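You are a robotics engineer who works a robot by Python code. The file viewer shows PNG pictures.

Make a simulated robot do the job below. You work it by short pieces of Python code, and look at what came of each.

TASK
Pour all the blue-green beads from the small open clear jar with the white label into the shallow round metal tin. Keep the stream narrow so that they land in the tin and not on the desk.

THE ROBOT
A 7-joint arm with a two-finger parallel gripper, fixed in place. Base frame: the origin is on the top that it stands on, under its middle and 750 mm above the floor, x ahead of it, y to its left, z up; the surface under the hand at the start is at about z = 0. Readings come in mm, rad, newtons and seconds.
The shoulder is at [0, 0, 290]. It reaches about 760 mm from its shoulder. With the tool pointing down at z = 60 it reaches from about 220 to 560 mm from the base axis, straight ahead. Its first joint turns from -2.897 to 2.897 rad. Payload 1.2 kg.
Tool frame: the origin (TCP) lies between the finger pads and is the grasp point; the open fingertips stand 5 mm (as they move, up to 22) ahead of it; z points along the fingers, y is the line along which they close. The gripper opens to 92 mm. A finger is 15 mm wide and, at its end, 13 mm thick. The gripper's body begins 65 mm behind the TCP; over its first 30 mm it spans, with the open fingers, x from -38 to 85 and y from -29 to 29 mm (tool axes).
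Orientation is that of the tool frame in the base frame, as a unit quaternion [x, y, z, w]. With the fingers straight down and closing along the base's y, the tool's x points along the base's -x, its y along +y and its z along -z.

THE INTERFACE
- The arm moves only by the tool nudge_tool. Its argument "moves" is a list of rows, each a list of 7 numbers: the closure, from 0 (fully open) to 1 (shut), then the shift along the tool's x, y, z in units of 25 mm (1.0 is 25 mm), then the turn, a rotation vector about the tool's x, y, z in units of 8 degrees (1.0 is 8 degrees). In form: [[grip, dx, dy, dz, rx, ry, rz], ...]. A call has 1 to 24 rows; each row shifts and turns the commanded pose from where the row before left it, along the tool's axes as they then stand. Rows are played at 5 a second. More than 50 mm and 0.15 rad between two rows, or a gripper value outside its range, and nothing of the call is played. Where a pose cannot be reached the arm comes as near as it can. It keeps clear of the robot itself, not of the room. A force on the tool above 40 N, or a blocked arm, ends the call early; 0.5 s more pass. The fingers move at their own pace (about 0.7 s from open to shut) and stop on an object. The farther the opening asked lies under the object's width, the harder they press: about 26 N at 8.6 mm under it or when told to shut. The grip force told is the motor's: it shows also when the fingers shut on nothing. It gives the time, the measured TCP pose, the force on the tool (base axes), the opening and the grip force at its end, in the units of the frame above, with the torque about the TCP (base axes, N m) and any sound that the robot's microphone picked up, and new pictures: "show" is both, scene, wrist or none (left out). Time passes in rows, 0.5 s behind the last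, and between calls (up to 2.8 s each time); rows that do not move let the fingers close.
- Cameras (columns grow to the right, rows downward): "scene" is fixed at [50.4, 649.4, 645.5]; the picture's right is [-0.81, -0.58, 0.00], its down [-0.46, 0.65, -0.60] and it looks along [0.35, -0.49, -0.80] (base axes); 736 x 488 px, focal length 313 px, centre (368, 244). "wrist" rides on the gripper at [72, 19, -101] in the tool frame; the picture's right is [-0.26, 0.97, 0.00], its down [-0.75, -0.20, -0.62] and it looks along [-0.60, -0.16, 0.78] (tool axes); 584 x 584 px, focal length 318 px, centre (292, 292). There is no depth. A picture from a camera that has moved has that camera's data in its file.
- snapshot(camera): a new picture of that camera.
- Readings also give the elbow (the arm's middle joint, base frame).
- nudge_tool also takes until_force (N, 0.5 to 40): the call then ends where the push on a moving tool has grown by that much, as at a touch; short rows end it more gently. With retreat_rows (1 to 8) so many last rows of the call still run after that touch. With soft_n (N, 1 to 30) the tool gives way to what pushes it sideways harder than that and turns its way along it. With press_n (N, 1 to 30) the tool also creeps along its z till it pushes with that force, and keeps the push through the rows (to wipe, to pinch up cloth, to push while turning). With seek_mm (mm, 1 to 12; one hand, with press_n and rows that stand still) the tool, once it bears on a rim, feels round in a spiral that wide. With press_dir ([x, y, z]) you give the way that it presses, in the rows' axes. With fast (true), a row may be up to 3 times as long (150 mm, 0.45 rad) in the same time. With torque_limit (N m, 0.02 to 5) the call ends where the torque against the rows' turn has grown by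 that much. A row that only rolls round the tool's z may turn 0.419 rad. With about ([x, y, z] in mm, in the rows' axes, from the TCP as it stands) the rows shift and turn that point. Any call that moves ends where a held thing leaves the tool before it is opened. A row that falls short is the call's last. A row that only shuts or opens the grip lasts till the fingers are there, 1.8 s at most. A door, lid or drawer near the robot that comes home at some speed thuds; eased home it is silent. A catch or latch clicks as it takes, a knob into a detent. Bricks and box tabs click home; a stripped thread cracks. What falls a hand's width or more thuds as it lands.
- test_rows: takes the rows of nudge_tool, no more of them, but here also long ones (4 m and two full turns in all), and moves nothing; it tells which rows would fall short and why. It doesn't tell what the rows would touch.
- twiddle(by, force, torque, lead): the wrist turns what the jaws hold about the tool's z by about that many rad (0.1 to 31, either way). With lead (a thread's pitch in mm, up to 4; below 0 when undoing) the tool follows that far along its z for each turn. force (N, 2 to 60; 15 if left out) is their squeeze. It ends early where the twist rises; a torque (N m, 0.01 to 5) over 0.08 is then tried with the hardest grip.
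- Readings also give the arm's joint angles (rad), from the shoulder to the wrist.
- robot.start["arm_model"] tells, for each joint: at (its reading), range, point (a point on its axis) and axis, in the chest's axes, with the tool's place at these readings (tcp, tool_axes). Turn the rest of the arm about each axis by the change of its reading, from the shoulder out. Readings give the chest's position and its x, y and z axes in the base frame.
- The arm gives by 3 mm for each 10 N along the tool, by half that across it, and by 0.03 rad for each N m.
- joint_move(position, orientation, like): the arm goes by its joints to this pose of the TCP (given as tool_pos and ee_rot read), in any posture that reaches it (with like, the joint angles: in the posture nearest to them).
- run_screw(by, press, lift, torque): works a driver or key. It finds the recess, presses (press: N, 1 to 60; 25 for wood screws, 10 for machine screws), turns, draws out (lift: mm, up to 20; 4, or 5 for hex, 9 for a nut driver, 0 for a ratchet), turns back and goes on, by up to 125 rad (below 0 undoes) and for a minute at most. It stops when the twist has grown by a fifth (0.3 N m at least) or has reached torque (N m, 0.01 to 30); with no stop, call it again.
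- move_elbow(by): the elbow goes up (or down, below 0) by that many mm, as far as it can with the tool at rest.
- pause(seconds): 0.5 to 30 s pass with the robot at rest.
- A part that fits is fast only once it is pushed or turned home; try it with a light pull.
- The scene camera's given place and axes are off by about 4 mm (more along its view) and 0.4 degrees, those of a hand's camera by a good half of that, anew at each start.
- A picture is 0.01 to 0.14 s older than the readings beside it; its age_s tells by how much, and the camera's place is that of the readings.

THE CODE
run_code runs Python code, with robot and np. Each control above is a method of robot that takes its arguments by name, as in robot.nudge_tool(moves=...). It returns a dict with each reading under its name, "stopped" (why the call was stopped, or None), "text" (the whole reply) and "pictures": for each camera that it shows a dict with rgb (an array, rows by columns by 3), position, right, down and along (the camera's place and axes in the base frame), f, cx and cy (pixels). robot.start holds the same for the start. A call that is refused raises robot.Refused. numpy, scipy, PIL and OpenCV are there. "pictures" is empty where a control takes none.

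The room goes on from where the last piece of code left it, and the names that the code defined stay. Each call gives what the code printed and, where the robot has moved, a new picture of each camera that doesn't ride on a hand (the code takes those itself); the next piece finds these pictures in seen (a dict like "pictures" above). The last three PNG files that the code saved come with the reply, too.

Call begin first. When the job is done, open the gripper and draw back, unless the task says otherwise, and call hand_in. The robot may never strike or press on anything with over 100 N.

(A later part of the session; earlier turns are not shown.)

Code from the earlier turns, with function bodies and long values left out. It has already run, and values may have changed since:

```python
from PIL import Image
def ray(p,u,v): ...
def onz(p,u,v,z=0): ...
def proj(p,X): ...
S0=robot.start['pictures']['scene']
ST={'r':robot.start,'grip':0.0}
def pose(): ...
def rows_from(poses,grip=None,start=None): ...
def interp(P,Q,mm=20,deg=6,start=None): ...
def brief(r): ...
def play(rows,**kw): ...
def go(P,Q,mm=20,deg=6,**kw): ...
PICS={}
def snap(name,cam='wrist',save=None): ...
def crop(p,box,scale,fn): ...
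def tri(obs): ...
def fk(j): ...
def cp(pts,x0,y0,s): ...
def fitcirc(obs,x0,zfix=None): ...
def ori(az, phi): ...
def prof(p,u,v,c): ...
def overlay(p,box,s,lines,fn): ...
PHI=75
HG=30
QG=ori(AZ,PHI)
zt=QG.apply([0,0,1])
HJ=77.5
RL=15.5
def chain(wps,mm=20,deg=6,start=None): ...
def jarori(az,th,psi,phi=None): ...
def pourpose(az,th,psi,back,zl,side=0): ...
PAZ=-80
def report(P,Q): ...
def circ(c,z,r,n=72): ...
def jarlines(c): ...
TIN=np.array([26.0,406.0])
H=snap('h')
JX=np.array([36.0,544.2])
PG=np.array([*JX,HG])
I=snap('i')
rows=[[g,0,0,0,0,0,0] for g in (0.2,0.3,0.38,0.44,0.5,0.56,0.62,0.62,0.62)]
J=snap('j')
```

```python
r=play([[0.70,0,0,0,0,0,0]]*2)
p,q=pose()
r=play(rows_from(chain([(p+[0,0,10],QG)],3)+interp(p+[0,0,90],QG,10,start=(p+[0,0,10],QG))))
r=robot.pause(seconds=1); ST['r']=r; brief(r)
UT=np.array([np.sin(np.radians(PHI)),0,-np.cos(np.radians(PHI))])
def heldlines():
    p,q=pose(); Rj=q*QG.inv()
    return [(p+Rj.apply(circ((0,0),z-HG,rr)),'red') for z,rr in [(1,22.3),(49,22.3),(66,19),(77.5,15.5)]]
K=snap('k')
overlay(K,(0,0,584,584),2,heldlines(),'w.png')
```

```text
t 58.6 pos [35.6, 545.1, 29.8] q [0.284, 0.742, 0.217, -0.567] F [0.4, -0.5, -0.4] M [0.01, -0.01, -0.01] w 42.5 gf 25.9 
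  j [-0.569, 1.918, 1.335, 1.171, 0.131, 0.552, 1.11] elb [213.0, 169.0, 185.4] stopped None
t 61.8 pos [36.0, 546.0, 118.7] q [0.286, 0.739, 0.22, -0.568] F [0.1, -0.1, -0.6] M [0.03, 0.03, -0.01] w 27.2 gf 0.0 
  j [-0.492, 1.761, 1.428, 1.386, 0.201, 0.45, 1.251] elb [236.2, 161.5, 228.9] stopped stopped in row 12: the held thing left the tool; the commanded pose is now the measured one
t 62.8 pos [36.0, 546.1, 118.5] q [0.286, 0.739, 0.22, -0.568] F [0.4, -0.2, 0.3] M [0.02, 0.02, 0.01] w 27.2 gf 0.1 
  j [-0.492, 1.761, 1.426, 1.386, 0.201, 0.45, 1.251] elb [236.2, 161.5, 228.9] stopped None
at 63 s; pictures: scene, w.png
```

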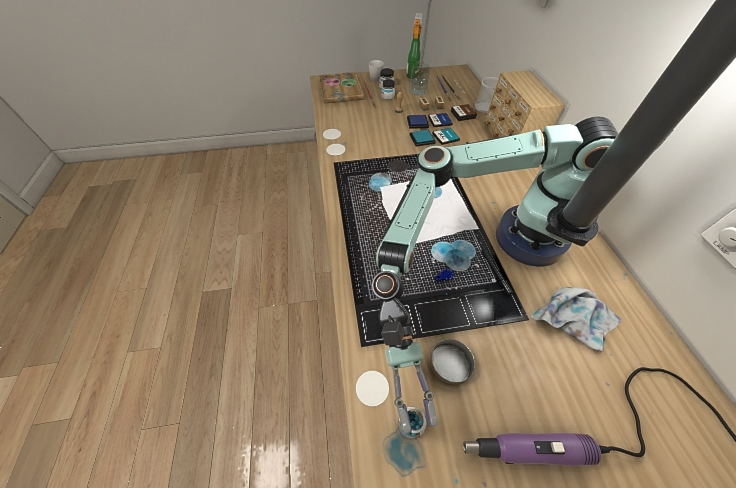

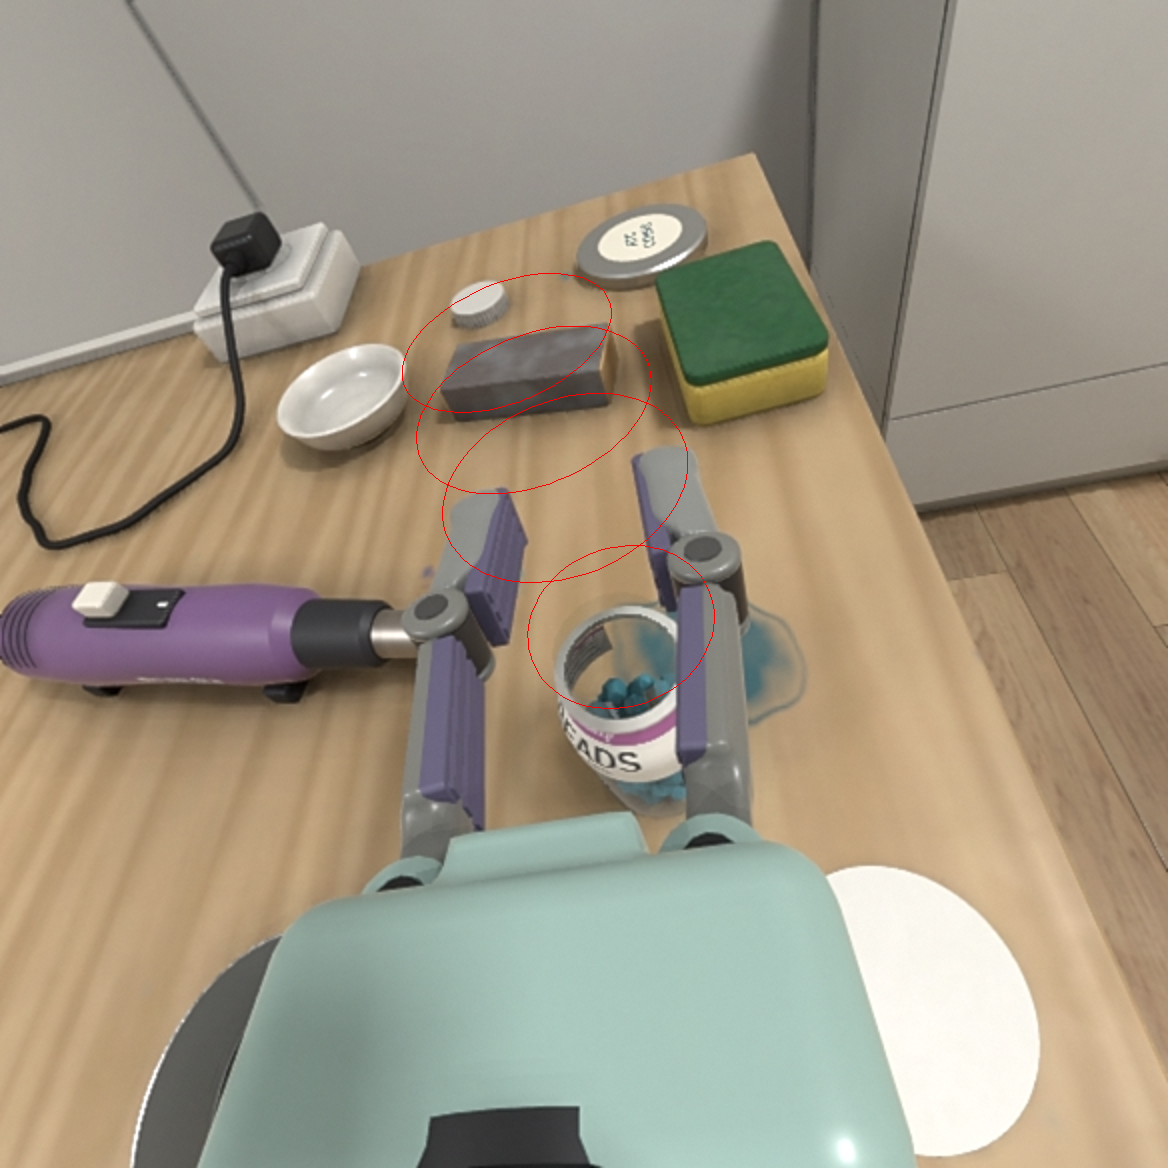

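```python
r=play([[0.1,0,0,0,0,0,0]]); print(r['text'])
K2=snap('k2');K2s=snap('k2s','scene')
overlay(K2,(230,260,430,460),5,jarlines(JX),'w.png')
ims=[Image.fromarray(p['rgb'][390:480,375:450]).resize((600,720),Image.BICUBIC) for p in (PICS['is'],K2s)]
im=Image.new('RGB',(1200,720));im.paste(ims[0],(0,0));im.paste(ims[1],(600,0));im.save('s.png')
```

```text
t 63.8 pos [36.0, 546.0, 118.4] q [0.286, 0.739, 0.22, -0.568] F [-0.4, 0.1, 0.2] M [0.02, -0.04, -0.01] w 83.1 gf 0.0 
  j [-0.494, 1.761, 1.426, 1.384, 0.201, 0.452, 1.251] elb [236.2, 161.5, 228.9] stopped None
t: 63.8
tool_pos: [36.0, 546.0, 118.4]
ee_rot: [0.286, 0.739, 0.22, -0.568]
wrist_force: [-0.4, 0.1, 0.2]
mean force: [0.03, -0.03, 0.18]
moment: [0.02, -0.04, -0.01]
width: 83.1
gripper_force: 0.0
joint angles: [-0.494, 1.761, 1.426, 1.384, 0.201, 0.452, 1.251]
elbow: [236.2, 161.5, 228.9]
joints allow a turn about the tool's z of: [2.094, -5.236]
chest position: [-0.3, -0.3, 289.6]
chest axes: [[1.0, 0.0, 0.0], [0.0, 1.0, 0.0], [0.0, 0.0, 1.0]]
at 64 s; pictures: scene, w.png, s.png
```

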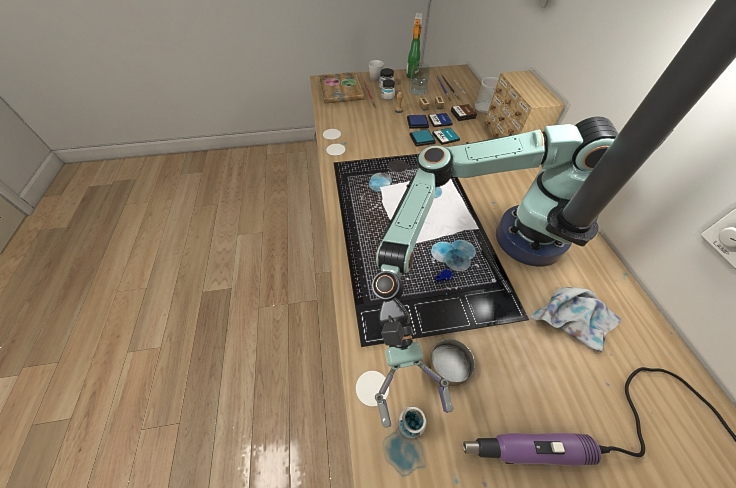

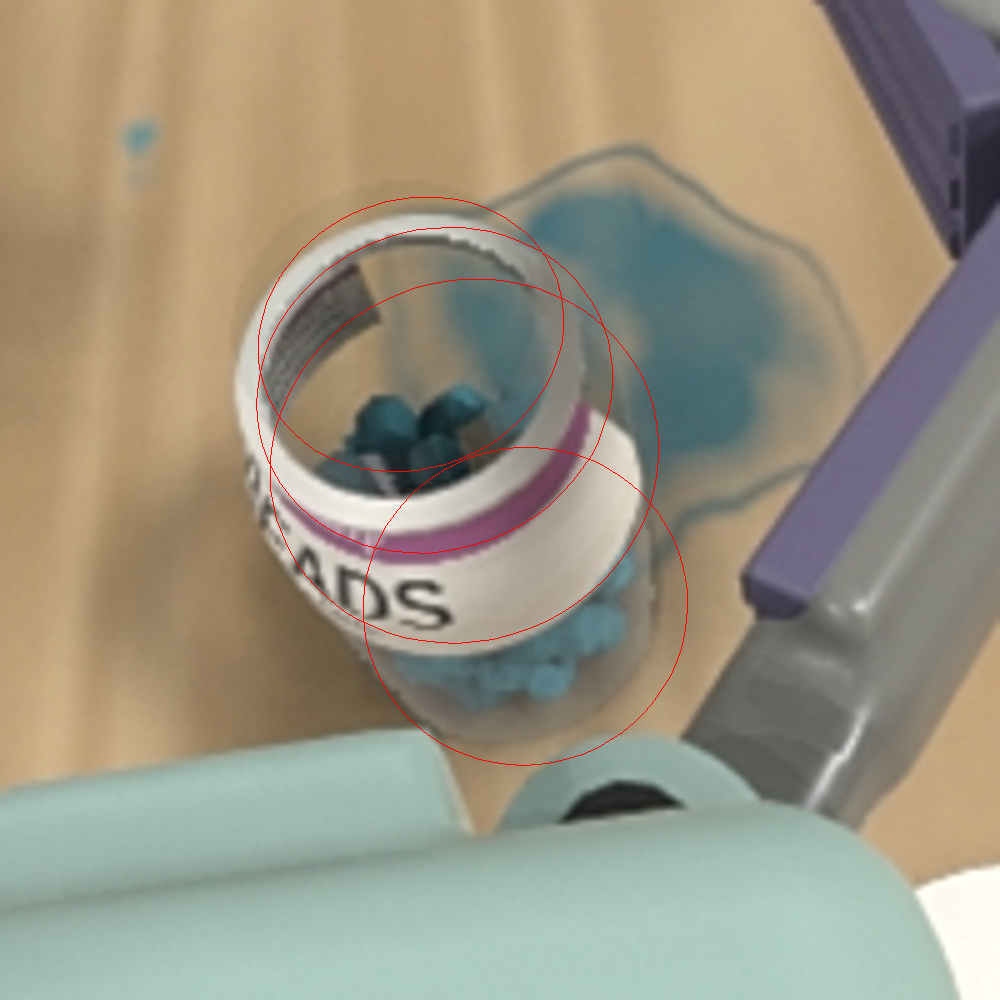

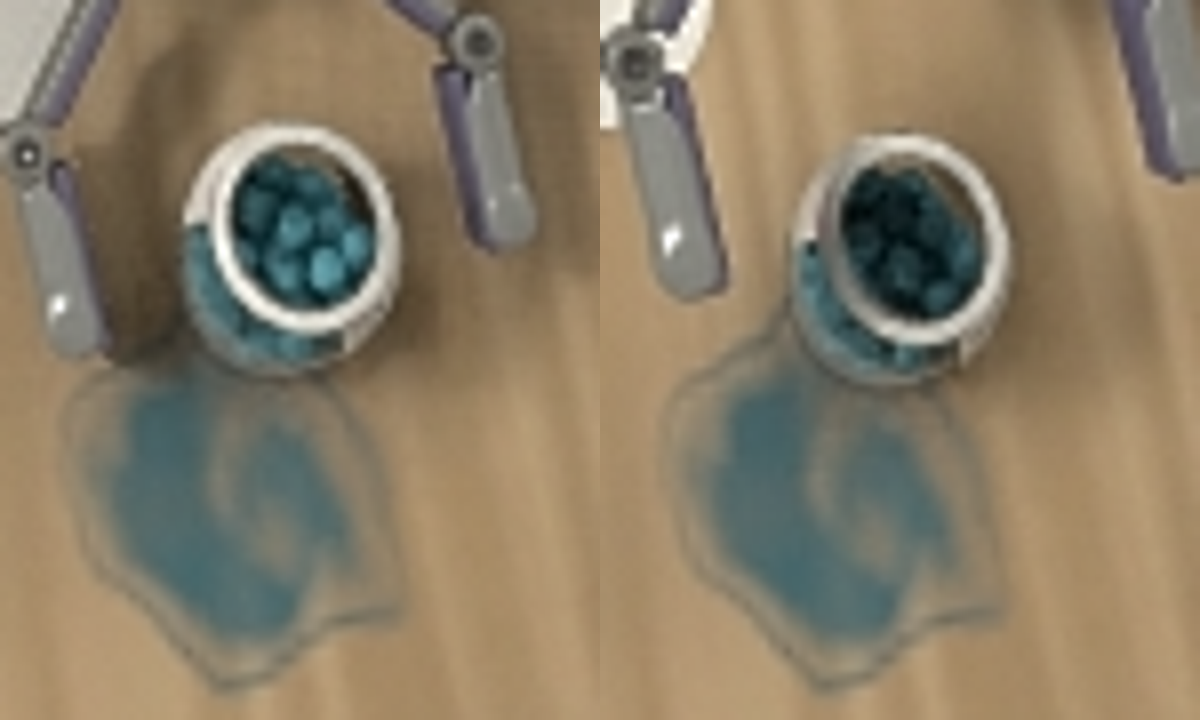

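```python
r=go(PG-75*zt+[0,0,75],QG,12,4)
L1=snap('l',save='w.png');Ls=snap('ls','scene')
ims=[Image.fromarray(p['rgb'][330:488,320:540]).resize((880,632),Image.BICUBIC) for p in (S0,Ls)]
im=Image.new('RGB',(880,1264));im.paste(ims[0],(0,0));im.paste(ims[1],(0,632));im.save('s.png')
```

```text
t 65.8 pos [90.0, 495.1, 123.8] q [0.284, 0.74, 0.219, -0.569] F [0.3, -0.3, -0.5] M [0.0, 0.0, 0.02] w 83.1 gf 0.0 
  j [-0.281, 1.724, 1.391, 1.506, 0.213, 0.548, 1.229] elb [265.1, 107.5, 238.9] stopped None
at 66 s; pictures: scene, w.png, s.png
```

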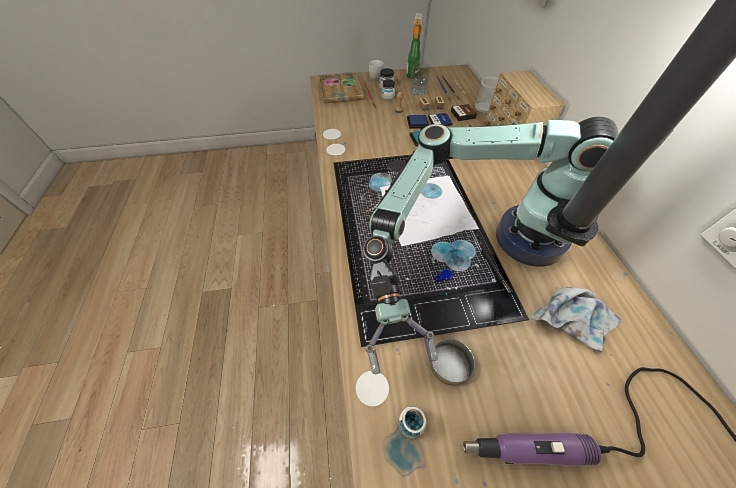

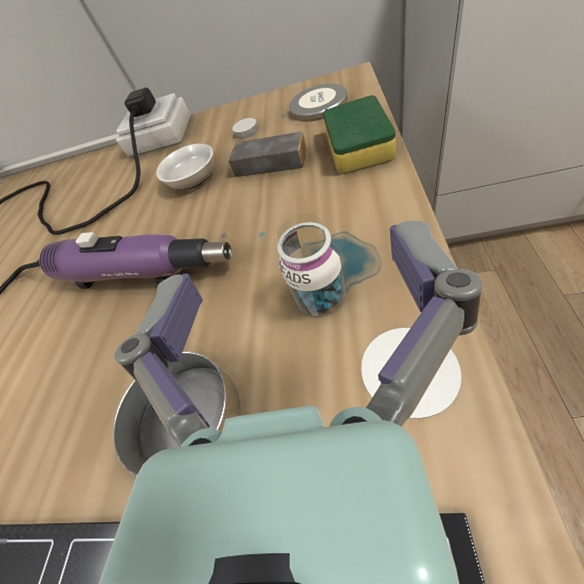

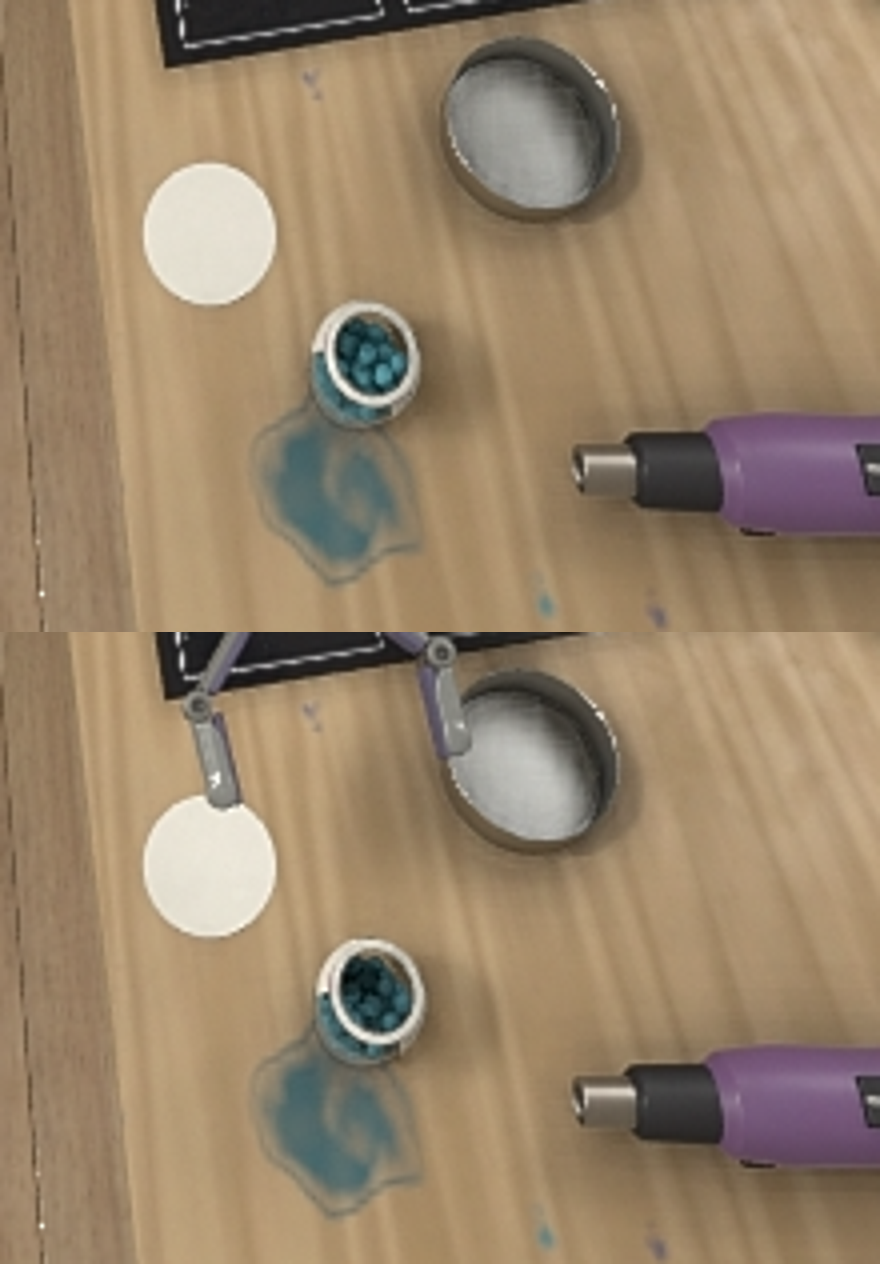

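```python
JX0=np.array([36.0,544.5])
JX=np.array([32.8,545.0]); PG=np.array([*JX,HG])
r=go(PG-55*zt,QG,8,4,until_force=6)
r=go(PG,QG,6,4,until_force=4)
report(PG,QG)
I2=snap('i2')
overlay(I2,(150,100,430,400),4,jarlines(JX),'w.png')
crop(snap('is2','scene'),(340,320,500,470),6,'s.png')
```

```text
t 69.7 pos [72.3, 508.1, 43.7] q [0.283, 0.74, 0.219, -0.569] F [0.3, -0.3, 0.7] M [-0.02, 0.01, 0.01] w 83.1 gf 0.1 
  j [-0.394, 1.868, 1.29, 1.321, 0.133, 0.574, 1.112] elb [243.1, 133.1, 198.2] stopped None
t 72.4 pos [32.5, 545.8, 30.3] q [0.285, 0.743, 0.216, -0.565] F [-0.4, -0.5, 0.3] M [0.01, 0.0, 0.01] w 83.1 gf 0.0 
  j [-0.578, 1.909, 1.321, 1.173, 0.108, 0.545, 1.131] elb [211.0, 173.3, 186.2] stopped None
   err [-0.3  0.8  0.3] 0.53
at 72 s; pictures: scene, w.png, s.png
```

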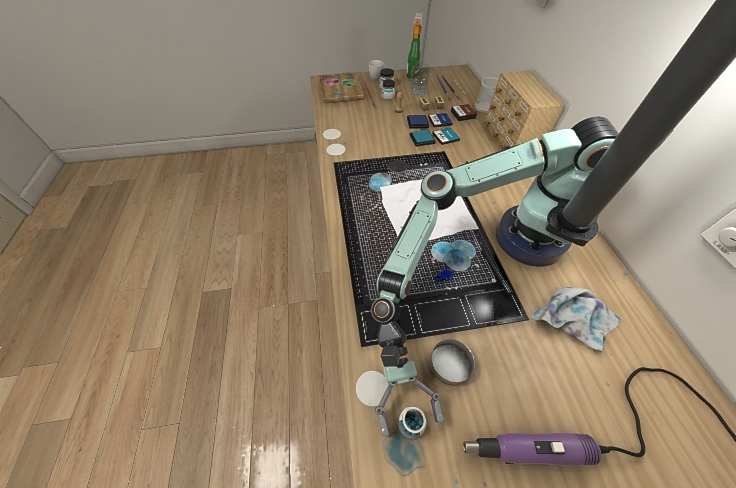

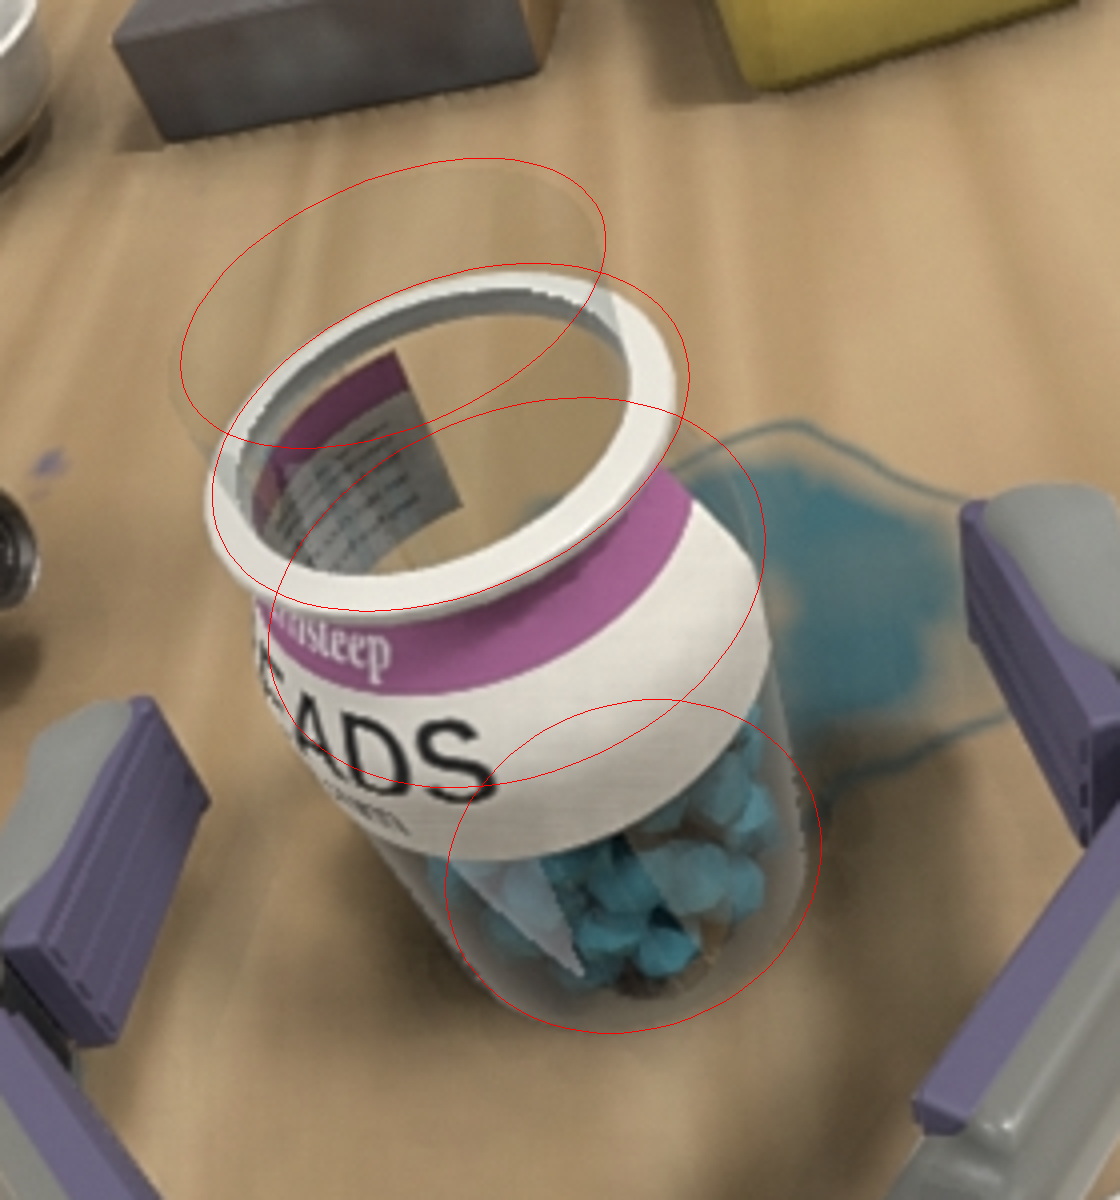

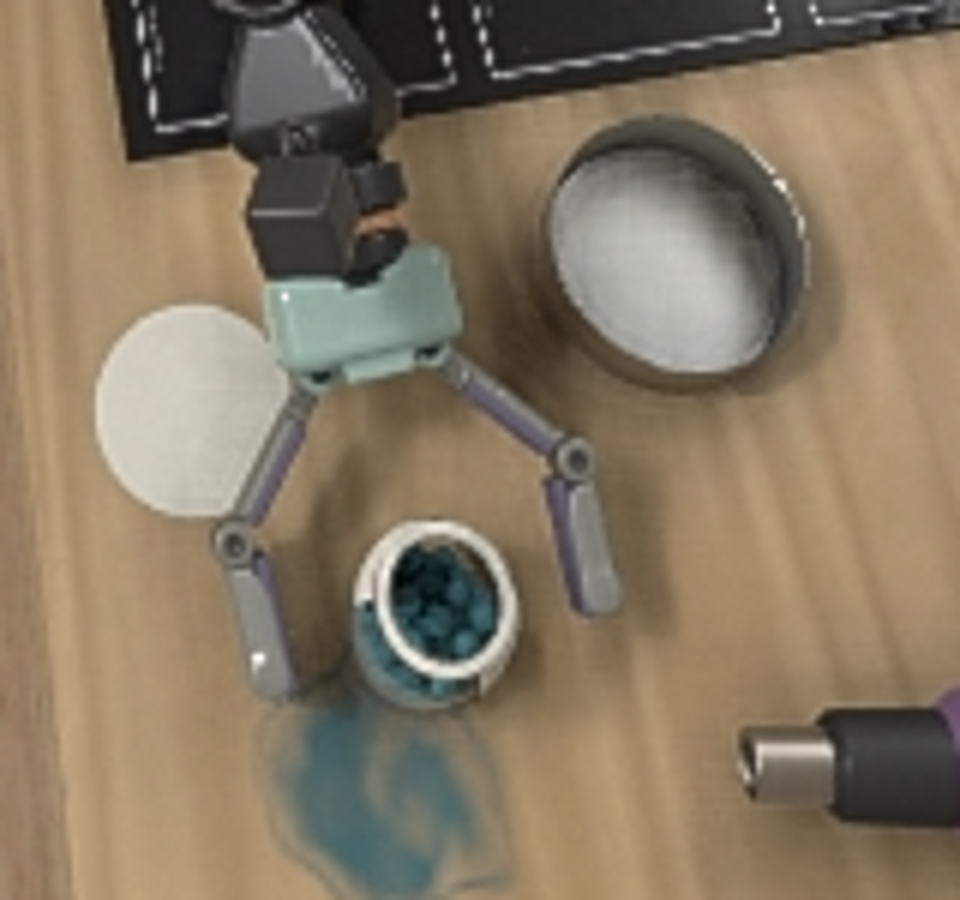

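```python
def hold(s=1.0):
    r=robot.pause(seconds=s); ST['r']=r
    print('  hold t',r['t'],'pos',r['tool_pos'],'F',r.get('mean force',r['wrist_force']),'w',r['width'],'gf',r['gripper_force'],[l for l in r['text'].split('\n') if l.split(':')[0] not in ('t','tool_pos','ee_rot','wrist_force','mean force','moment','width','gripper_force','joint angles','elbow','chest position','chest axes',"joints allow a turn about the tool's z of")])
    return r
def purple(p):
    im=p['rgb'][200:290,200:340].astype(float)
    m=(im[...,0]>im[...,1]*1.3)&(im[...,2]>im[...,1]*1.2)&(im[...,0]>im[...,2]*1.02)&(im[...,0]>70)
    v,u=np.nonzero(m); return (round(u.mean()+200,1),round(v.mean()+200,1),len(u)) if len(u) else None
hold(1.5)
r=play([[g,0,0,0,0,0,0] for g in (0.25,0.38,0.44,0.5,0.56,0.65,0.8,0.8,0.8)])
hold(1.5); M0=snap('m0'); print(purple(M0))
GP=pose()
p,q=pose()
r=go(p+[0,0,5],q,1.25)
hold(1.5); M1=snap('m1'); print(purple(M1))
hold(4); M2=snap('m2'); print(purple(M2))
def strip(ps,box,s,fn):
    x0,y0,x1,y1=box;w,h=(x1-x0)*s,(y1-y0)*s
    im=Image.new('RGB',(w*len(ps),h))
    for i,p in enumerate(ps): im.paste(Image.fromarray(p['rgb'][y0:y1,x0:x1]).resize((w,h),Image.BICUBIC),(i*w,0))
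    im.save(fn)
strip([M0,M1,M2],(170,120,410,420),2,'w.png')
```

```text
hold t 73.9 pos [32.5, 545.9, 30.3] F [0.3, 0.11, -0.02] w 83.1 gf 0.0 []
t 77.3 pos [32.5, 545.8, 30.2] q [0.285, 0.743, 0.216, -0.566] F [-0.1, -0.5, -0.6] M [-0.01, 0.04, 0.0] w 41.7 gf 24.3 
  j [-0.578, 1.909, 1.319, 1.173, 0.108, 0.543, 1.131] elb [211.0, 173.3, 186.2] stopped None
  hold t 78.8 pos [32.5, 545.8, 30.2] F [0.17, 0.04, 0.23] w 41.7 gf 24.2 []
(np.float64(275.4), np.float64(248.0), 1801)
t 80.2 pos [32.2, 545.4, 35.3] q [0.285, 0.742, 0.217, -0.566] F [-0.2, 0.0, -0.4] M [0.03, 0.01, -0.03] w 41.7 gf 24.3 
  j [-0.571, 1.899, 1.325, 1.19, 0.113, 0.534, 1.138] elb [215.5, 175.0, 191.7] stopped None
  hold t 81.7 pos [32.1, 545.4, 35.8] F [-0.1, -0.06, -0.59] w 41.7 gf 23.9 []
(np.float64(275.3), np.float64(248.1), 1806)
  hold t 85.7 pos [32.1, 545.4, 35.8] F [0.06, 0.15, -0.6] w 41.7 gf 24.7 []
(np.float64(274.7), np.float64(247.8), 1829)
at 86 s; pictures: scene, w.png
```

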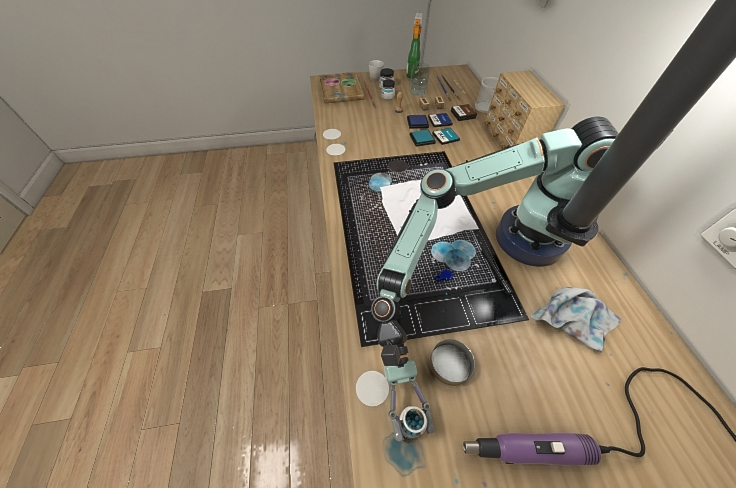

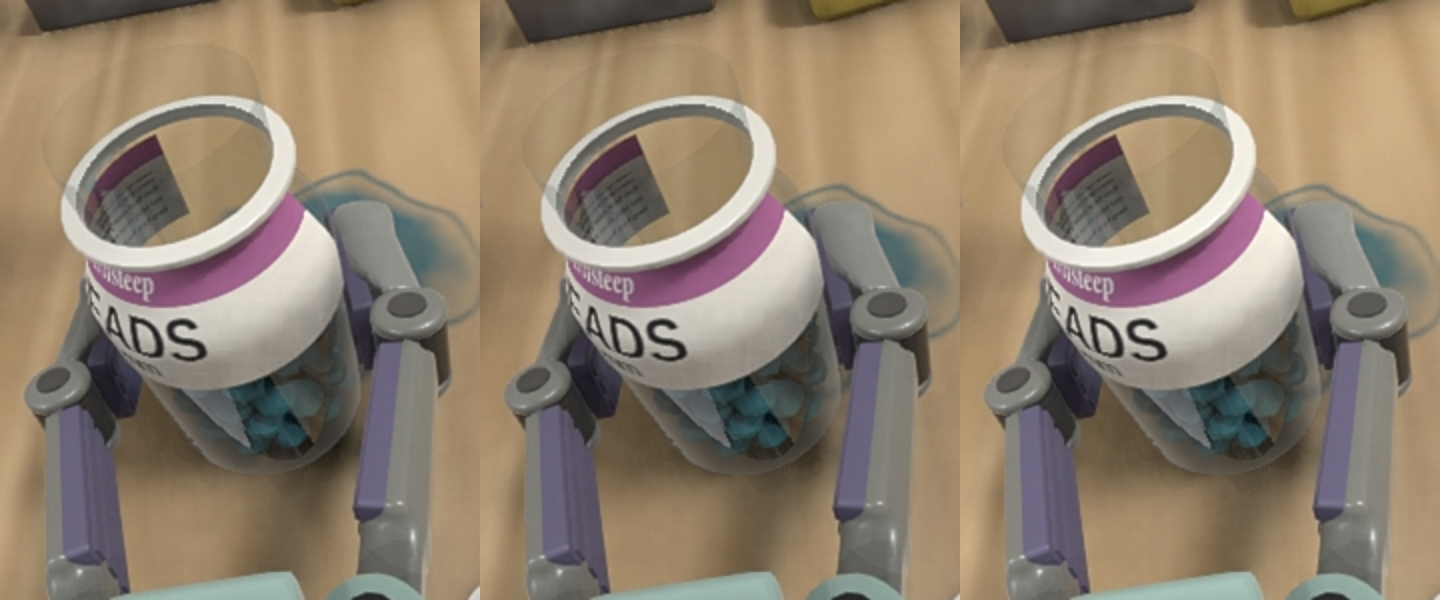

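```python
ims=[]
for z in (45,55,65,75,90):
    r=go([32.4,545.5,z],QG,3)
    hold(1.0); m=snap('m%d'%z); pp=purple(m); print(pp); ims.append(m)
    if r['stopped'] or pp is None or abs(pp[1]-248)>3: break
strip(ims[-3:],(170,120,410,420),2,'w.png')
```

```text
t 86.9 pos [32.8, 546.7, 44.3] q [0.286, 0.739, 0.221, -0.568] F [0.3, 0.3, -0.8] M [0.01, -0.07, 0.05] w 41.7 gf 24.5 
  j [-0.557, 1.888, 1.333, 1.22, 0.113, 0.517, 1.147] elb [215.2, 168.6, 195.3] stopped None
  hold t 87.9 pos [32.8, 546.8, 44.4] F [-0.43, 0.15, -0.85] w 41.7 gf 24.5 []
(np.float64(275.0), np.float64(247.8), 1816)
t 89.4 pos [34.2, 545.9, 55.4] q [0.283, 0.741, 0.218, -0.569] F [0.1, -0.2, -0.5] M [0.01, -0.02, 0.01] w 41.7 gf 24.2 
  j [-0.545, 1.868, 1.34, 1.25, 0.124, 0.511, 1.161] elb [218.3, 167.6, 200.3] stopped None
  hold t 90.4 pos [34.0, 546.1, 55.2] F [-0.06, 0.07, -0.49] w 41.7 gf 24.6 []
(np.float64(275.3), np.float64(248.3), 1796)
t 91.7 pos [31.0, 543.8, 65.2] q [0.283, 0.741, 0.218, -0.569] F [0.0, -0.6, 0.0] M [0.02, -0.02, 0.02] w 41.7 gf 24.1 
  j [-0.538, 1.85, 1.349, 1.281, 0.133, 0.494, 1.176] elb [222.8, 166.7, 204.4] stopped None
  hold t 92.7 pos [31.1, 543.6, 65.4] F [-0.37, -0.22, -0.61] w 41.7 gf 24.9 []
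(np.float64(276.2), np.float64(249.0), 1771)
t 93.8 pos [32.5, 547.7, 73.3] q [0.284, 0.741, 0.218, -0.568] F [0.0, 0.6, -0.9] M [0.01, 0.03, 0.03] w 41.7 gf 24.0 
  j [-0.536, 1.833, 1.36, 1.288, 0.141, 0.492, 1.192] elb [225.4, 167.8, 207.9] stopped None
  hold t 94.8 pos [32.5, 547.8, 73.5] F [-0.35, -0.05, -0.84] w 41.7 gf 24.1 []
(np.float64(277.3), np.float64(249.9), 1734)
t 96.4 pos [33.1, 544.4, 90.2] q [0.286, 0.741, 0.218, -0.567] F [-0.3, -0.2, -1.3] M [-0.02, -0.03, 0.03] w 41.7 gf 24.5 
  j [-0.513, 1.799, 1.375, 1.346, 0.159, 0.461, 1.222] elb [229.7, 164.2, 217.8] stopped None
  hold t 97.4 pos [33.2, 544.3, 90.3] F [-0.27, -0.15, -0.59] w 41.7 gf 24.1 []
(np.float64(277.0), np.float64(249.7), 1747)
at 97 s; pictures: scene, w.png
```

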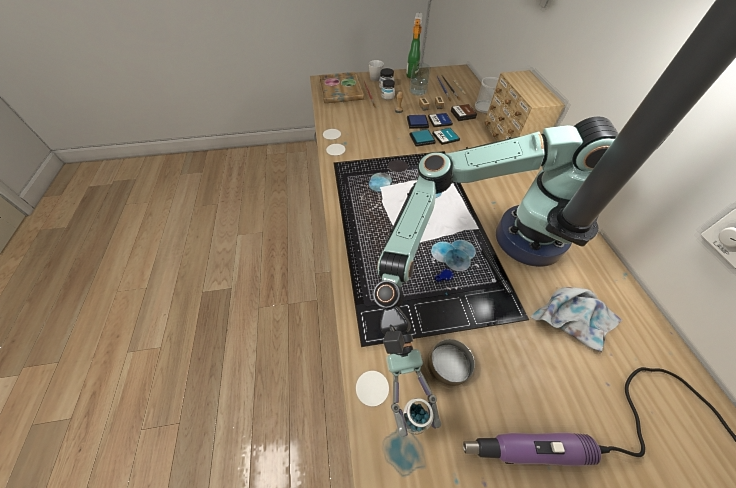

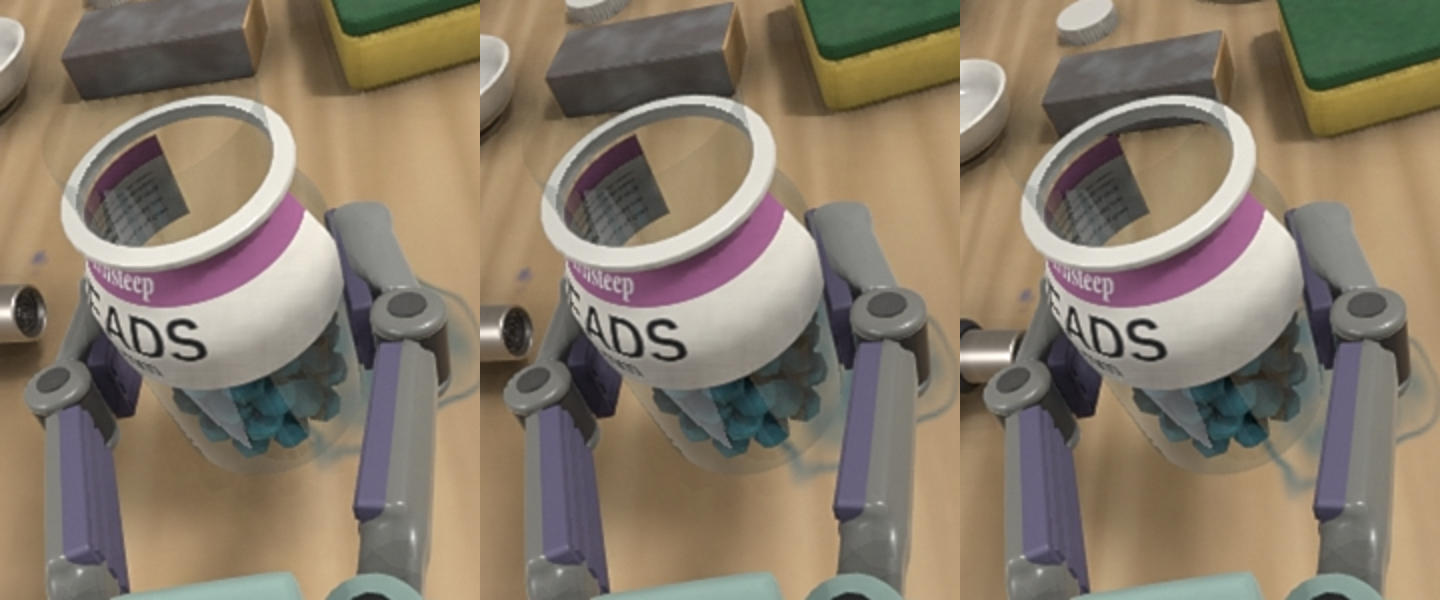

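```python
def box(xr,yr,zr,st=2.5):
    g=[np.linspace(a,b,int(abs(b-a)/st)+2) for a,b in (xr,yr,zr)]
    return np.stack(np.meshgrid(*g),-1).reshape(-1,3)
zj=np.arange(0,77.6,1.25); rj=np.interp(zj,[0,49,63,64,68,69,77.5],[22.4,22.4,16.3,19,19,15.5,15.5])
JARP=QG.inv().apply(np.concatenate([circ((0,0),z-HG,rr,60) for z,rr in zip(zj,rj)]))
FING=np.concatenate([box((-7.5,7.5),(s*21,s*35),(-20,19)) for s in (1,-1)]+[box((-10,10),(s*22,s*41),(-32,-14)) for s in (1,-1)]+[box((-8,8),(s*15,s*38),(-65,-25),4) for s in (1,-1)])
BODY=np.concatenate([box((-20,20),(-29,29),(-100,-65),5),box((-38,-20),(-20,20),(-98,-70),5),box((-28,28),(-28,28),(-225,-100),7)])
cr=np.array([-0.26,0.97,0]);cd=np.array([-0.75,-0.2,-0.62]);ca=np.array([-0.6,-0.16,0.78])
CAM=np.array([72,19,-101])+box((-19,19),(-17,17),(-28,0),4)@np.array([cr,cd,ca])
print(CAM.min(0),CAM.max(0))
def clear(P,Q):
    out={}
    for n,X in (('jar',JARP),('fing',FING),('body',BODY),('cam',CAM)):
        Y=P+Q.apply(X); rr=np.hypot(Y[:,0]-TIN[0],Y[:,1]-TIN[1])
        d=np.hypot(np.maximum(np.abs(rr-40)-0.7,0),np.maximum(Y[:,2]-28,0))
        out[n]=(round(float(d.min()),1),round(float(Y[:,2].min()),1))
    return out
PL=[(62,45,0,80),(70,40,6,64),(78,35,12,52),(85,35,15,45),(90,35,16,41),(95,35,16,38),(100,35,16,36),(105,35,16,34),(110,35,16,33),(120,35,15,30),(130,35,14,29),(140,35,12,30),(150,35,10,38)]
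for a in PL: print(a,clear(*pourpose(PAZ,*a)))
```

```text
[  54.31   -2.83 -133.38] [106.49  45.31 -90.46]
(62, 45, 0, 80) {'jar': (19.9, 37.6), 'fing': (6.6, 33.6), 'body': (81.8, 94.5), 'cam': (137.9, 165.6)}
(70, 40, 6, 64) {'jar': (15.1, 31.0), 'fing': (2.3, 25.2), 'body': (75.3, 92.9), 'cam': (120.8, 148.5)}
(78, 35, 12, 52) {'jar': (10.6, 29.1), 'fing': (13.0, 21.9), 'body': (71.2, 94.7), 'cam': (106.1, 133.8)}
(85, 35, 15, 45) {'jar': (8.0, 31.4), 'fing': (18.2, 19.9), 'body': (66.3, 89.9), 'cam': (93.4, 120.5)}
(90, 35, 16, 41) {'jar': (7.1, 34.1), 'fing': (20.1, 19.8), 'body': (63.1, 87.1), 'cam': (85.0, 111.3)}
(95, 35, 16, 38) {'jar': (6.7, 33.6), 'fing': (20.8, 20.8), 'body': (60.5, 84.9), 'cam': (77.7, 102.6)}
(100, 35, 16, 36) {'jar': (7.1, 34.2), 'fing': (21.6, 23.0), 'body': (58.6, 83.3), 'cam': (71.4, 94.4)}
(105, 35, 16, 34) {'jar': (7.3, 33.2), 'fing': (22.2, 25.2), 'body': (56.4, 81.4), 'cam': (65.2, 85.8)}
(110, 35, 16, 33) {'jar': (8.5, 33.0), 'fing': (23.2, 28.5), 'body': (54.9, 80.2), 'cam': (60.3, 77.7)}
(120, 35, 15, 30) {'jar': (9.8, 30.0), 'fing': (23.6, 34.2), 'body': (50.2, 75.6), 'cam': (51.7, 59.6)}
(130, 35, 14, 29) {'jar': (13.2, 29.0), 'fing': (25.6, 41.8), 'body': (46.6, 71.6), 'cam': (47.6, 41.1)}
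(140, 35, 12, 30) {'jar': (19.0, 30.0), 'fing': (29.3, 51.0), 'body': (44.3, 68.3), 'cam': (48.0, 21.0)}
(150, 35, 10, 38) {'jar': (27.2, 38.0), 'fing': (40.6, 66.5), 'body': (47.8, 69.6), 'cam': (48.1, 8.2)}
at 97 s; pictures: none, as the robot has not moved
```

```python
ST['tgt']=(np.array([32.4,545.5,90.]),QG)
def mv(wps,mm=8,deg=2.5,check=True,**kw):
    ps=chain(wps,mm,deg,start=ST['tgt'])
    if check:
        cs=[clear(*x) for x in ps[::2]+ps[-1:]]
        m=min(min(v[0] for v in c.values()) for c in cs); mz=min(min(v[1] for v in c.values()) for c in cs)
        print('min clearance tin',m,'desk',mz); assert m>3 and mz>6
    r=play(rows_from(ps,start=ST['tgt']),**kw)
    ST['tgt']=ps[-1] if not r['stopped'] else pose()
    report(*ps[-1]); return r
W=[(np.array([45,470,100.]),QG),(np.array([42,450,100.]),jarori(PAZ,15,110)[0]),(np.array([30,445,100.]),jarori(PAZ,40,70)[0])]
print(robot.test_rows(moves=rows_from(W+[pourpose(PAZ,62,45,2,90)]+[pourpose(PAZ,*a) for a in PL[2:]]))['text'])
r=mv(W[:1],6)
print(purple(snap('n0')))
if not r['stopped']: r=mv(W[1:],8,3)
N=snap('n',save='w.png'); print(purple(N))
```

```text
every row is in reach
min clearance tin 42.2 desk 60.8
t 100.5 pos [42.8, 468.7, 101.2] q [0.287, 0.741, 0.219, -0.567] F [-0.4, -1.3, -0.5] M [-0.01, 0.0, -0.02] w 41.7 gf 23.6 
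  j [-0.236, 1.789, 1.344, 1.712, 0.199, 0.354, 1.19] elb [268.0, 93.9, 221.3] stopped None
   err [-2.2 -1.3  1.2] 0.36
(np.float64(274.9), np.float64(249.9), 1804)
min clearance tin 34.6 desk 62.6
t 105.8 pos [30.8, 444.6, 102.3] q [-0.299, 0.759, 0.132, -0.563] F [0.2, 0.3, 0.5] M [0.02, -0.02, 0.01] w 41.7 gf 24.2 
  j [-0.782, 1.593, 1.012, 0.866, -0.049, 1.557, 0.56] elb [186.8, 222.4, 267.1] stopped None
t 107.4 pos [30.3, 446.3, 102.2] q [-0.398, 0.74, 0.121, -0.529] F [0.4, 0.2, -1.2] M [0.0, 0.03, -0.01] w 41.7 gf 24.4 
  j [-0.883, 1.567, 0.927, 0.75, -0.124, 1.667, 0.466] elb [167.4, 238.8, 275.8] stopped None
   err [0.3 1.3 2.2] 0.37
(np.float64(275.5), np.float64(245.2), 1978)
at 107 s; pictures: scene, w.png
```

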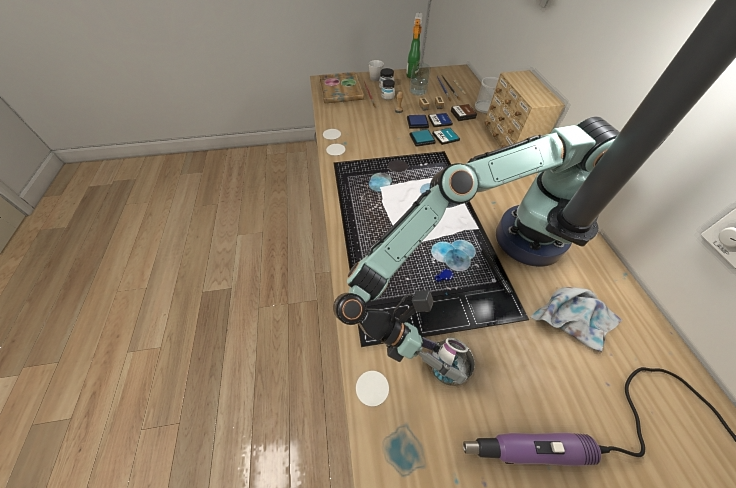

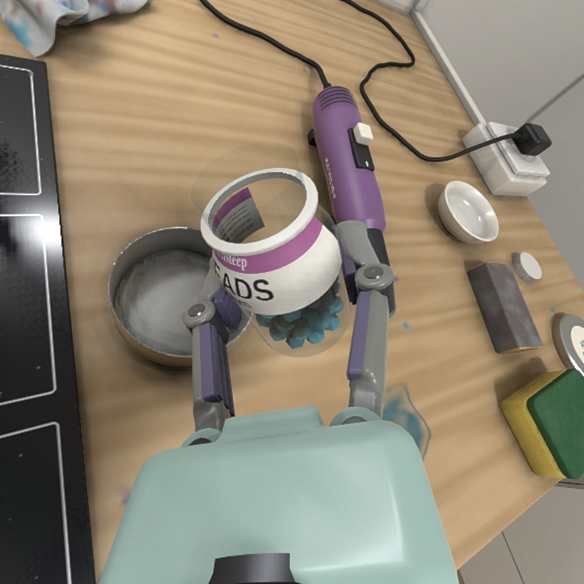

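```python
def look(name):
    w=snap(name); s=snap(name+'s','scene')
    overlay(w,(0,0,440,440),2,[(circ(TIN,27.5,40),'red')],'w.png')
    crop(s,(390,300,520,430),6,'s.png')
    return w
def lipnow():
    p,q=pose(); ax=q.apply(UT); th=np.degrees(np.arccos(ax[2])); h=np.array([ax[0],ax[1],0]);h/=np.linalg.norm(h)
    n=-np.cos(np.radians(th))*h+np.sin(np.radians(th))*np.array([0,0,1]); lip=p+(HJ-HG)*ax-RL*n
    print('   theta',round(th,1),'lip rel tin',lip-[*TIN,0],clear(p,q))
W=[pourpose(PAZ,*a) for a in [(55,52,2,100),(62,45,4,86),(70,40,9,68),(78,35,13,53)]]
r=mv(W,5,2)
lipnow(); look('o')
```

```text
min clearance tin 6.5 desk 22.9
t 112.7 pos [13.8, 465.0, 64.8] q [-0.664, 0.679, 0.19, -0.248] F [-0.8, 0.2, 0.2] M [0.03, 0.02, 0.0] w 41.7 gf 23.7 
  j [-1.066, 1.22, 0.387, 1.133, -0.435, 1.063, 0.066] elb [125.7, 253.7, 366.5] stopped None
t 114.0 pos [14.0, 467.3, 59.7] q [0.683, -0.668, -0.206, 0.211] F [0.1, 0.2, -1.5] M [0.0, 0.05, -0.01] w 41.7 gf 24.1 
  j [-1.087, 1.176, 0.332, 1.21, -0.442, 0.942, -0.003] elb [121.4, 253.4, 376.1] stopped None
   err [-1.11 -0.43  1.41] 0.48
   theta 77.6 lip rel tin [-3.48 12.32 54.74] {'jar': (13.2, 31.4), 'fing': (13.4, 24.3), 'body': (73.2, 97.0), 'cam': (108.9, 136.7)}
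at 114 s; pictures: scene, w.png, s.png
```

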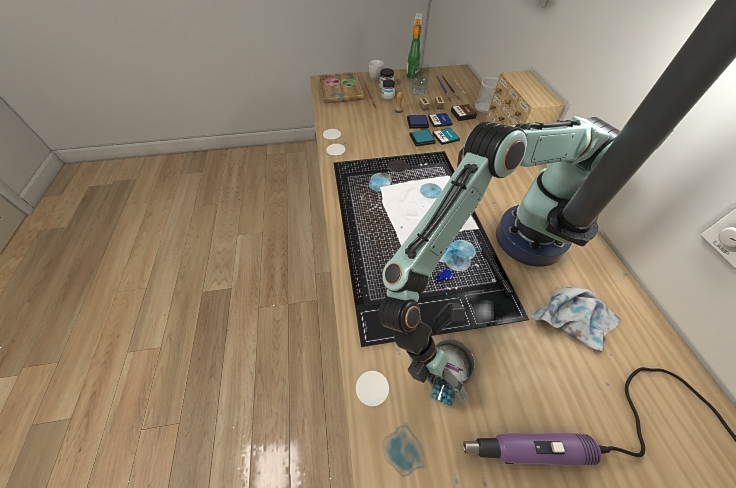

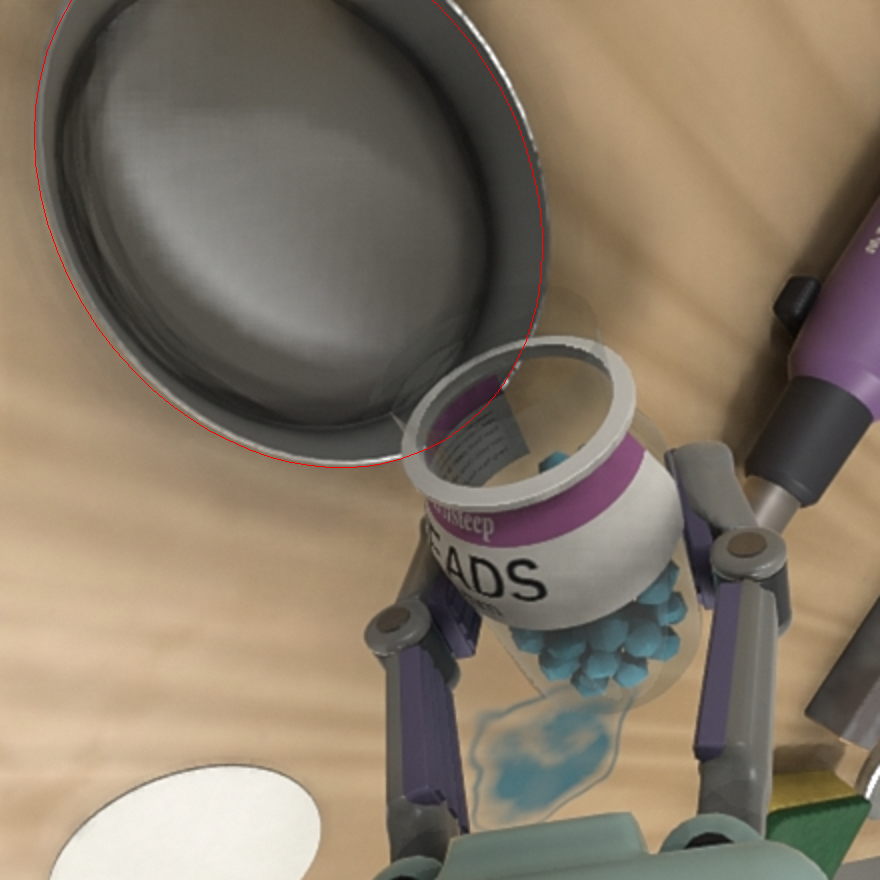

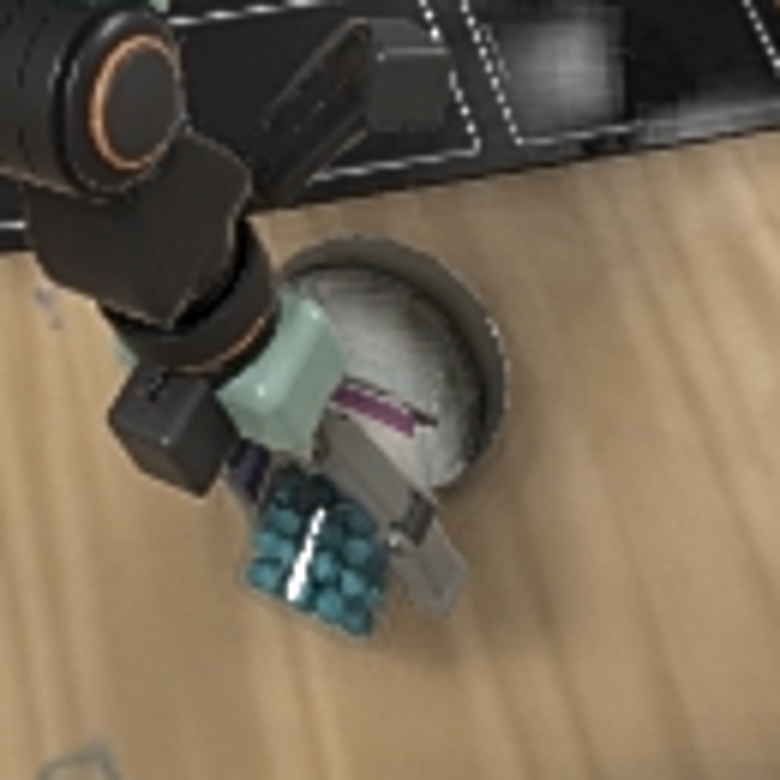

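```python
W=[pourpose(PAZ,*a) for a in [(82,35,15,46),(87,35,16,41),(92,35,16,37.5)]]
r=mv(W,2,0.8)
hold(1)
lipnow(); look('p')
```

```text
min clearance tin 4.8 desk 17.5
t 118.1 pos [14.1, 468.9, 55.0] q [0.699, -0.635, -0.297, 0.138] F [-0.4, -0.9, -0.6] M [0.04, 0.01, 0.01] w 41.7 gf 24.5 
  j [-1.038, 1.112, 0.29, 1.424, -0.51, 0.625, -0.187] elb [130.8, 241.0, 393.4] stopped None
   err [-0.97  0.93  0.35] 0.5
  hold t 119.1 pos [13.9, 468.8, 55.1] F [-0.08, -0.27, -0.62] w 41.7 gf 24.4 []
   theta 91.6 lip rel tin [-4.01 16.46 38.26] {'jar': (5.7, 32.2), 'fing': (20.7, 18.4), 'body': (60.5, 84.7), 'cam': (80.6, 106.9)}
at 119 s; pictures: scene, w.png, s.png
```

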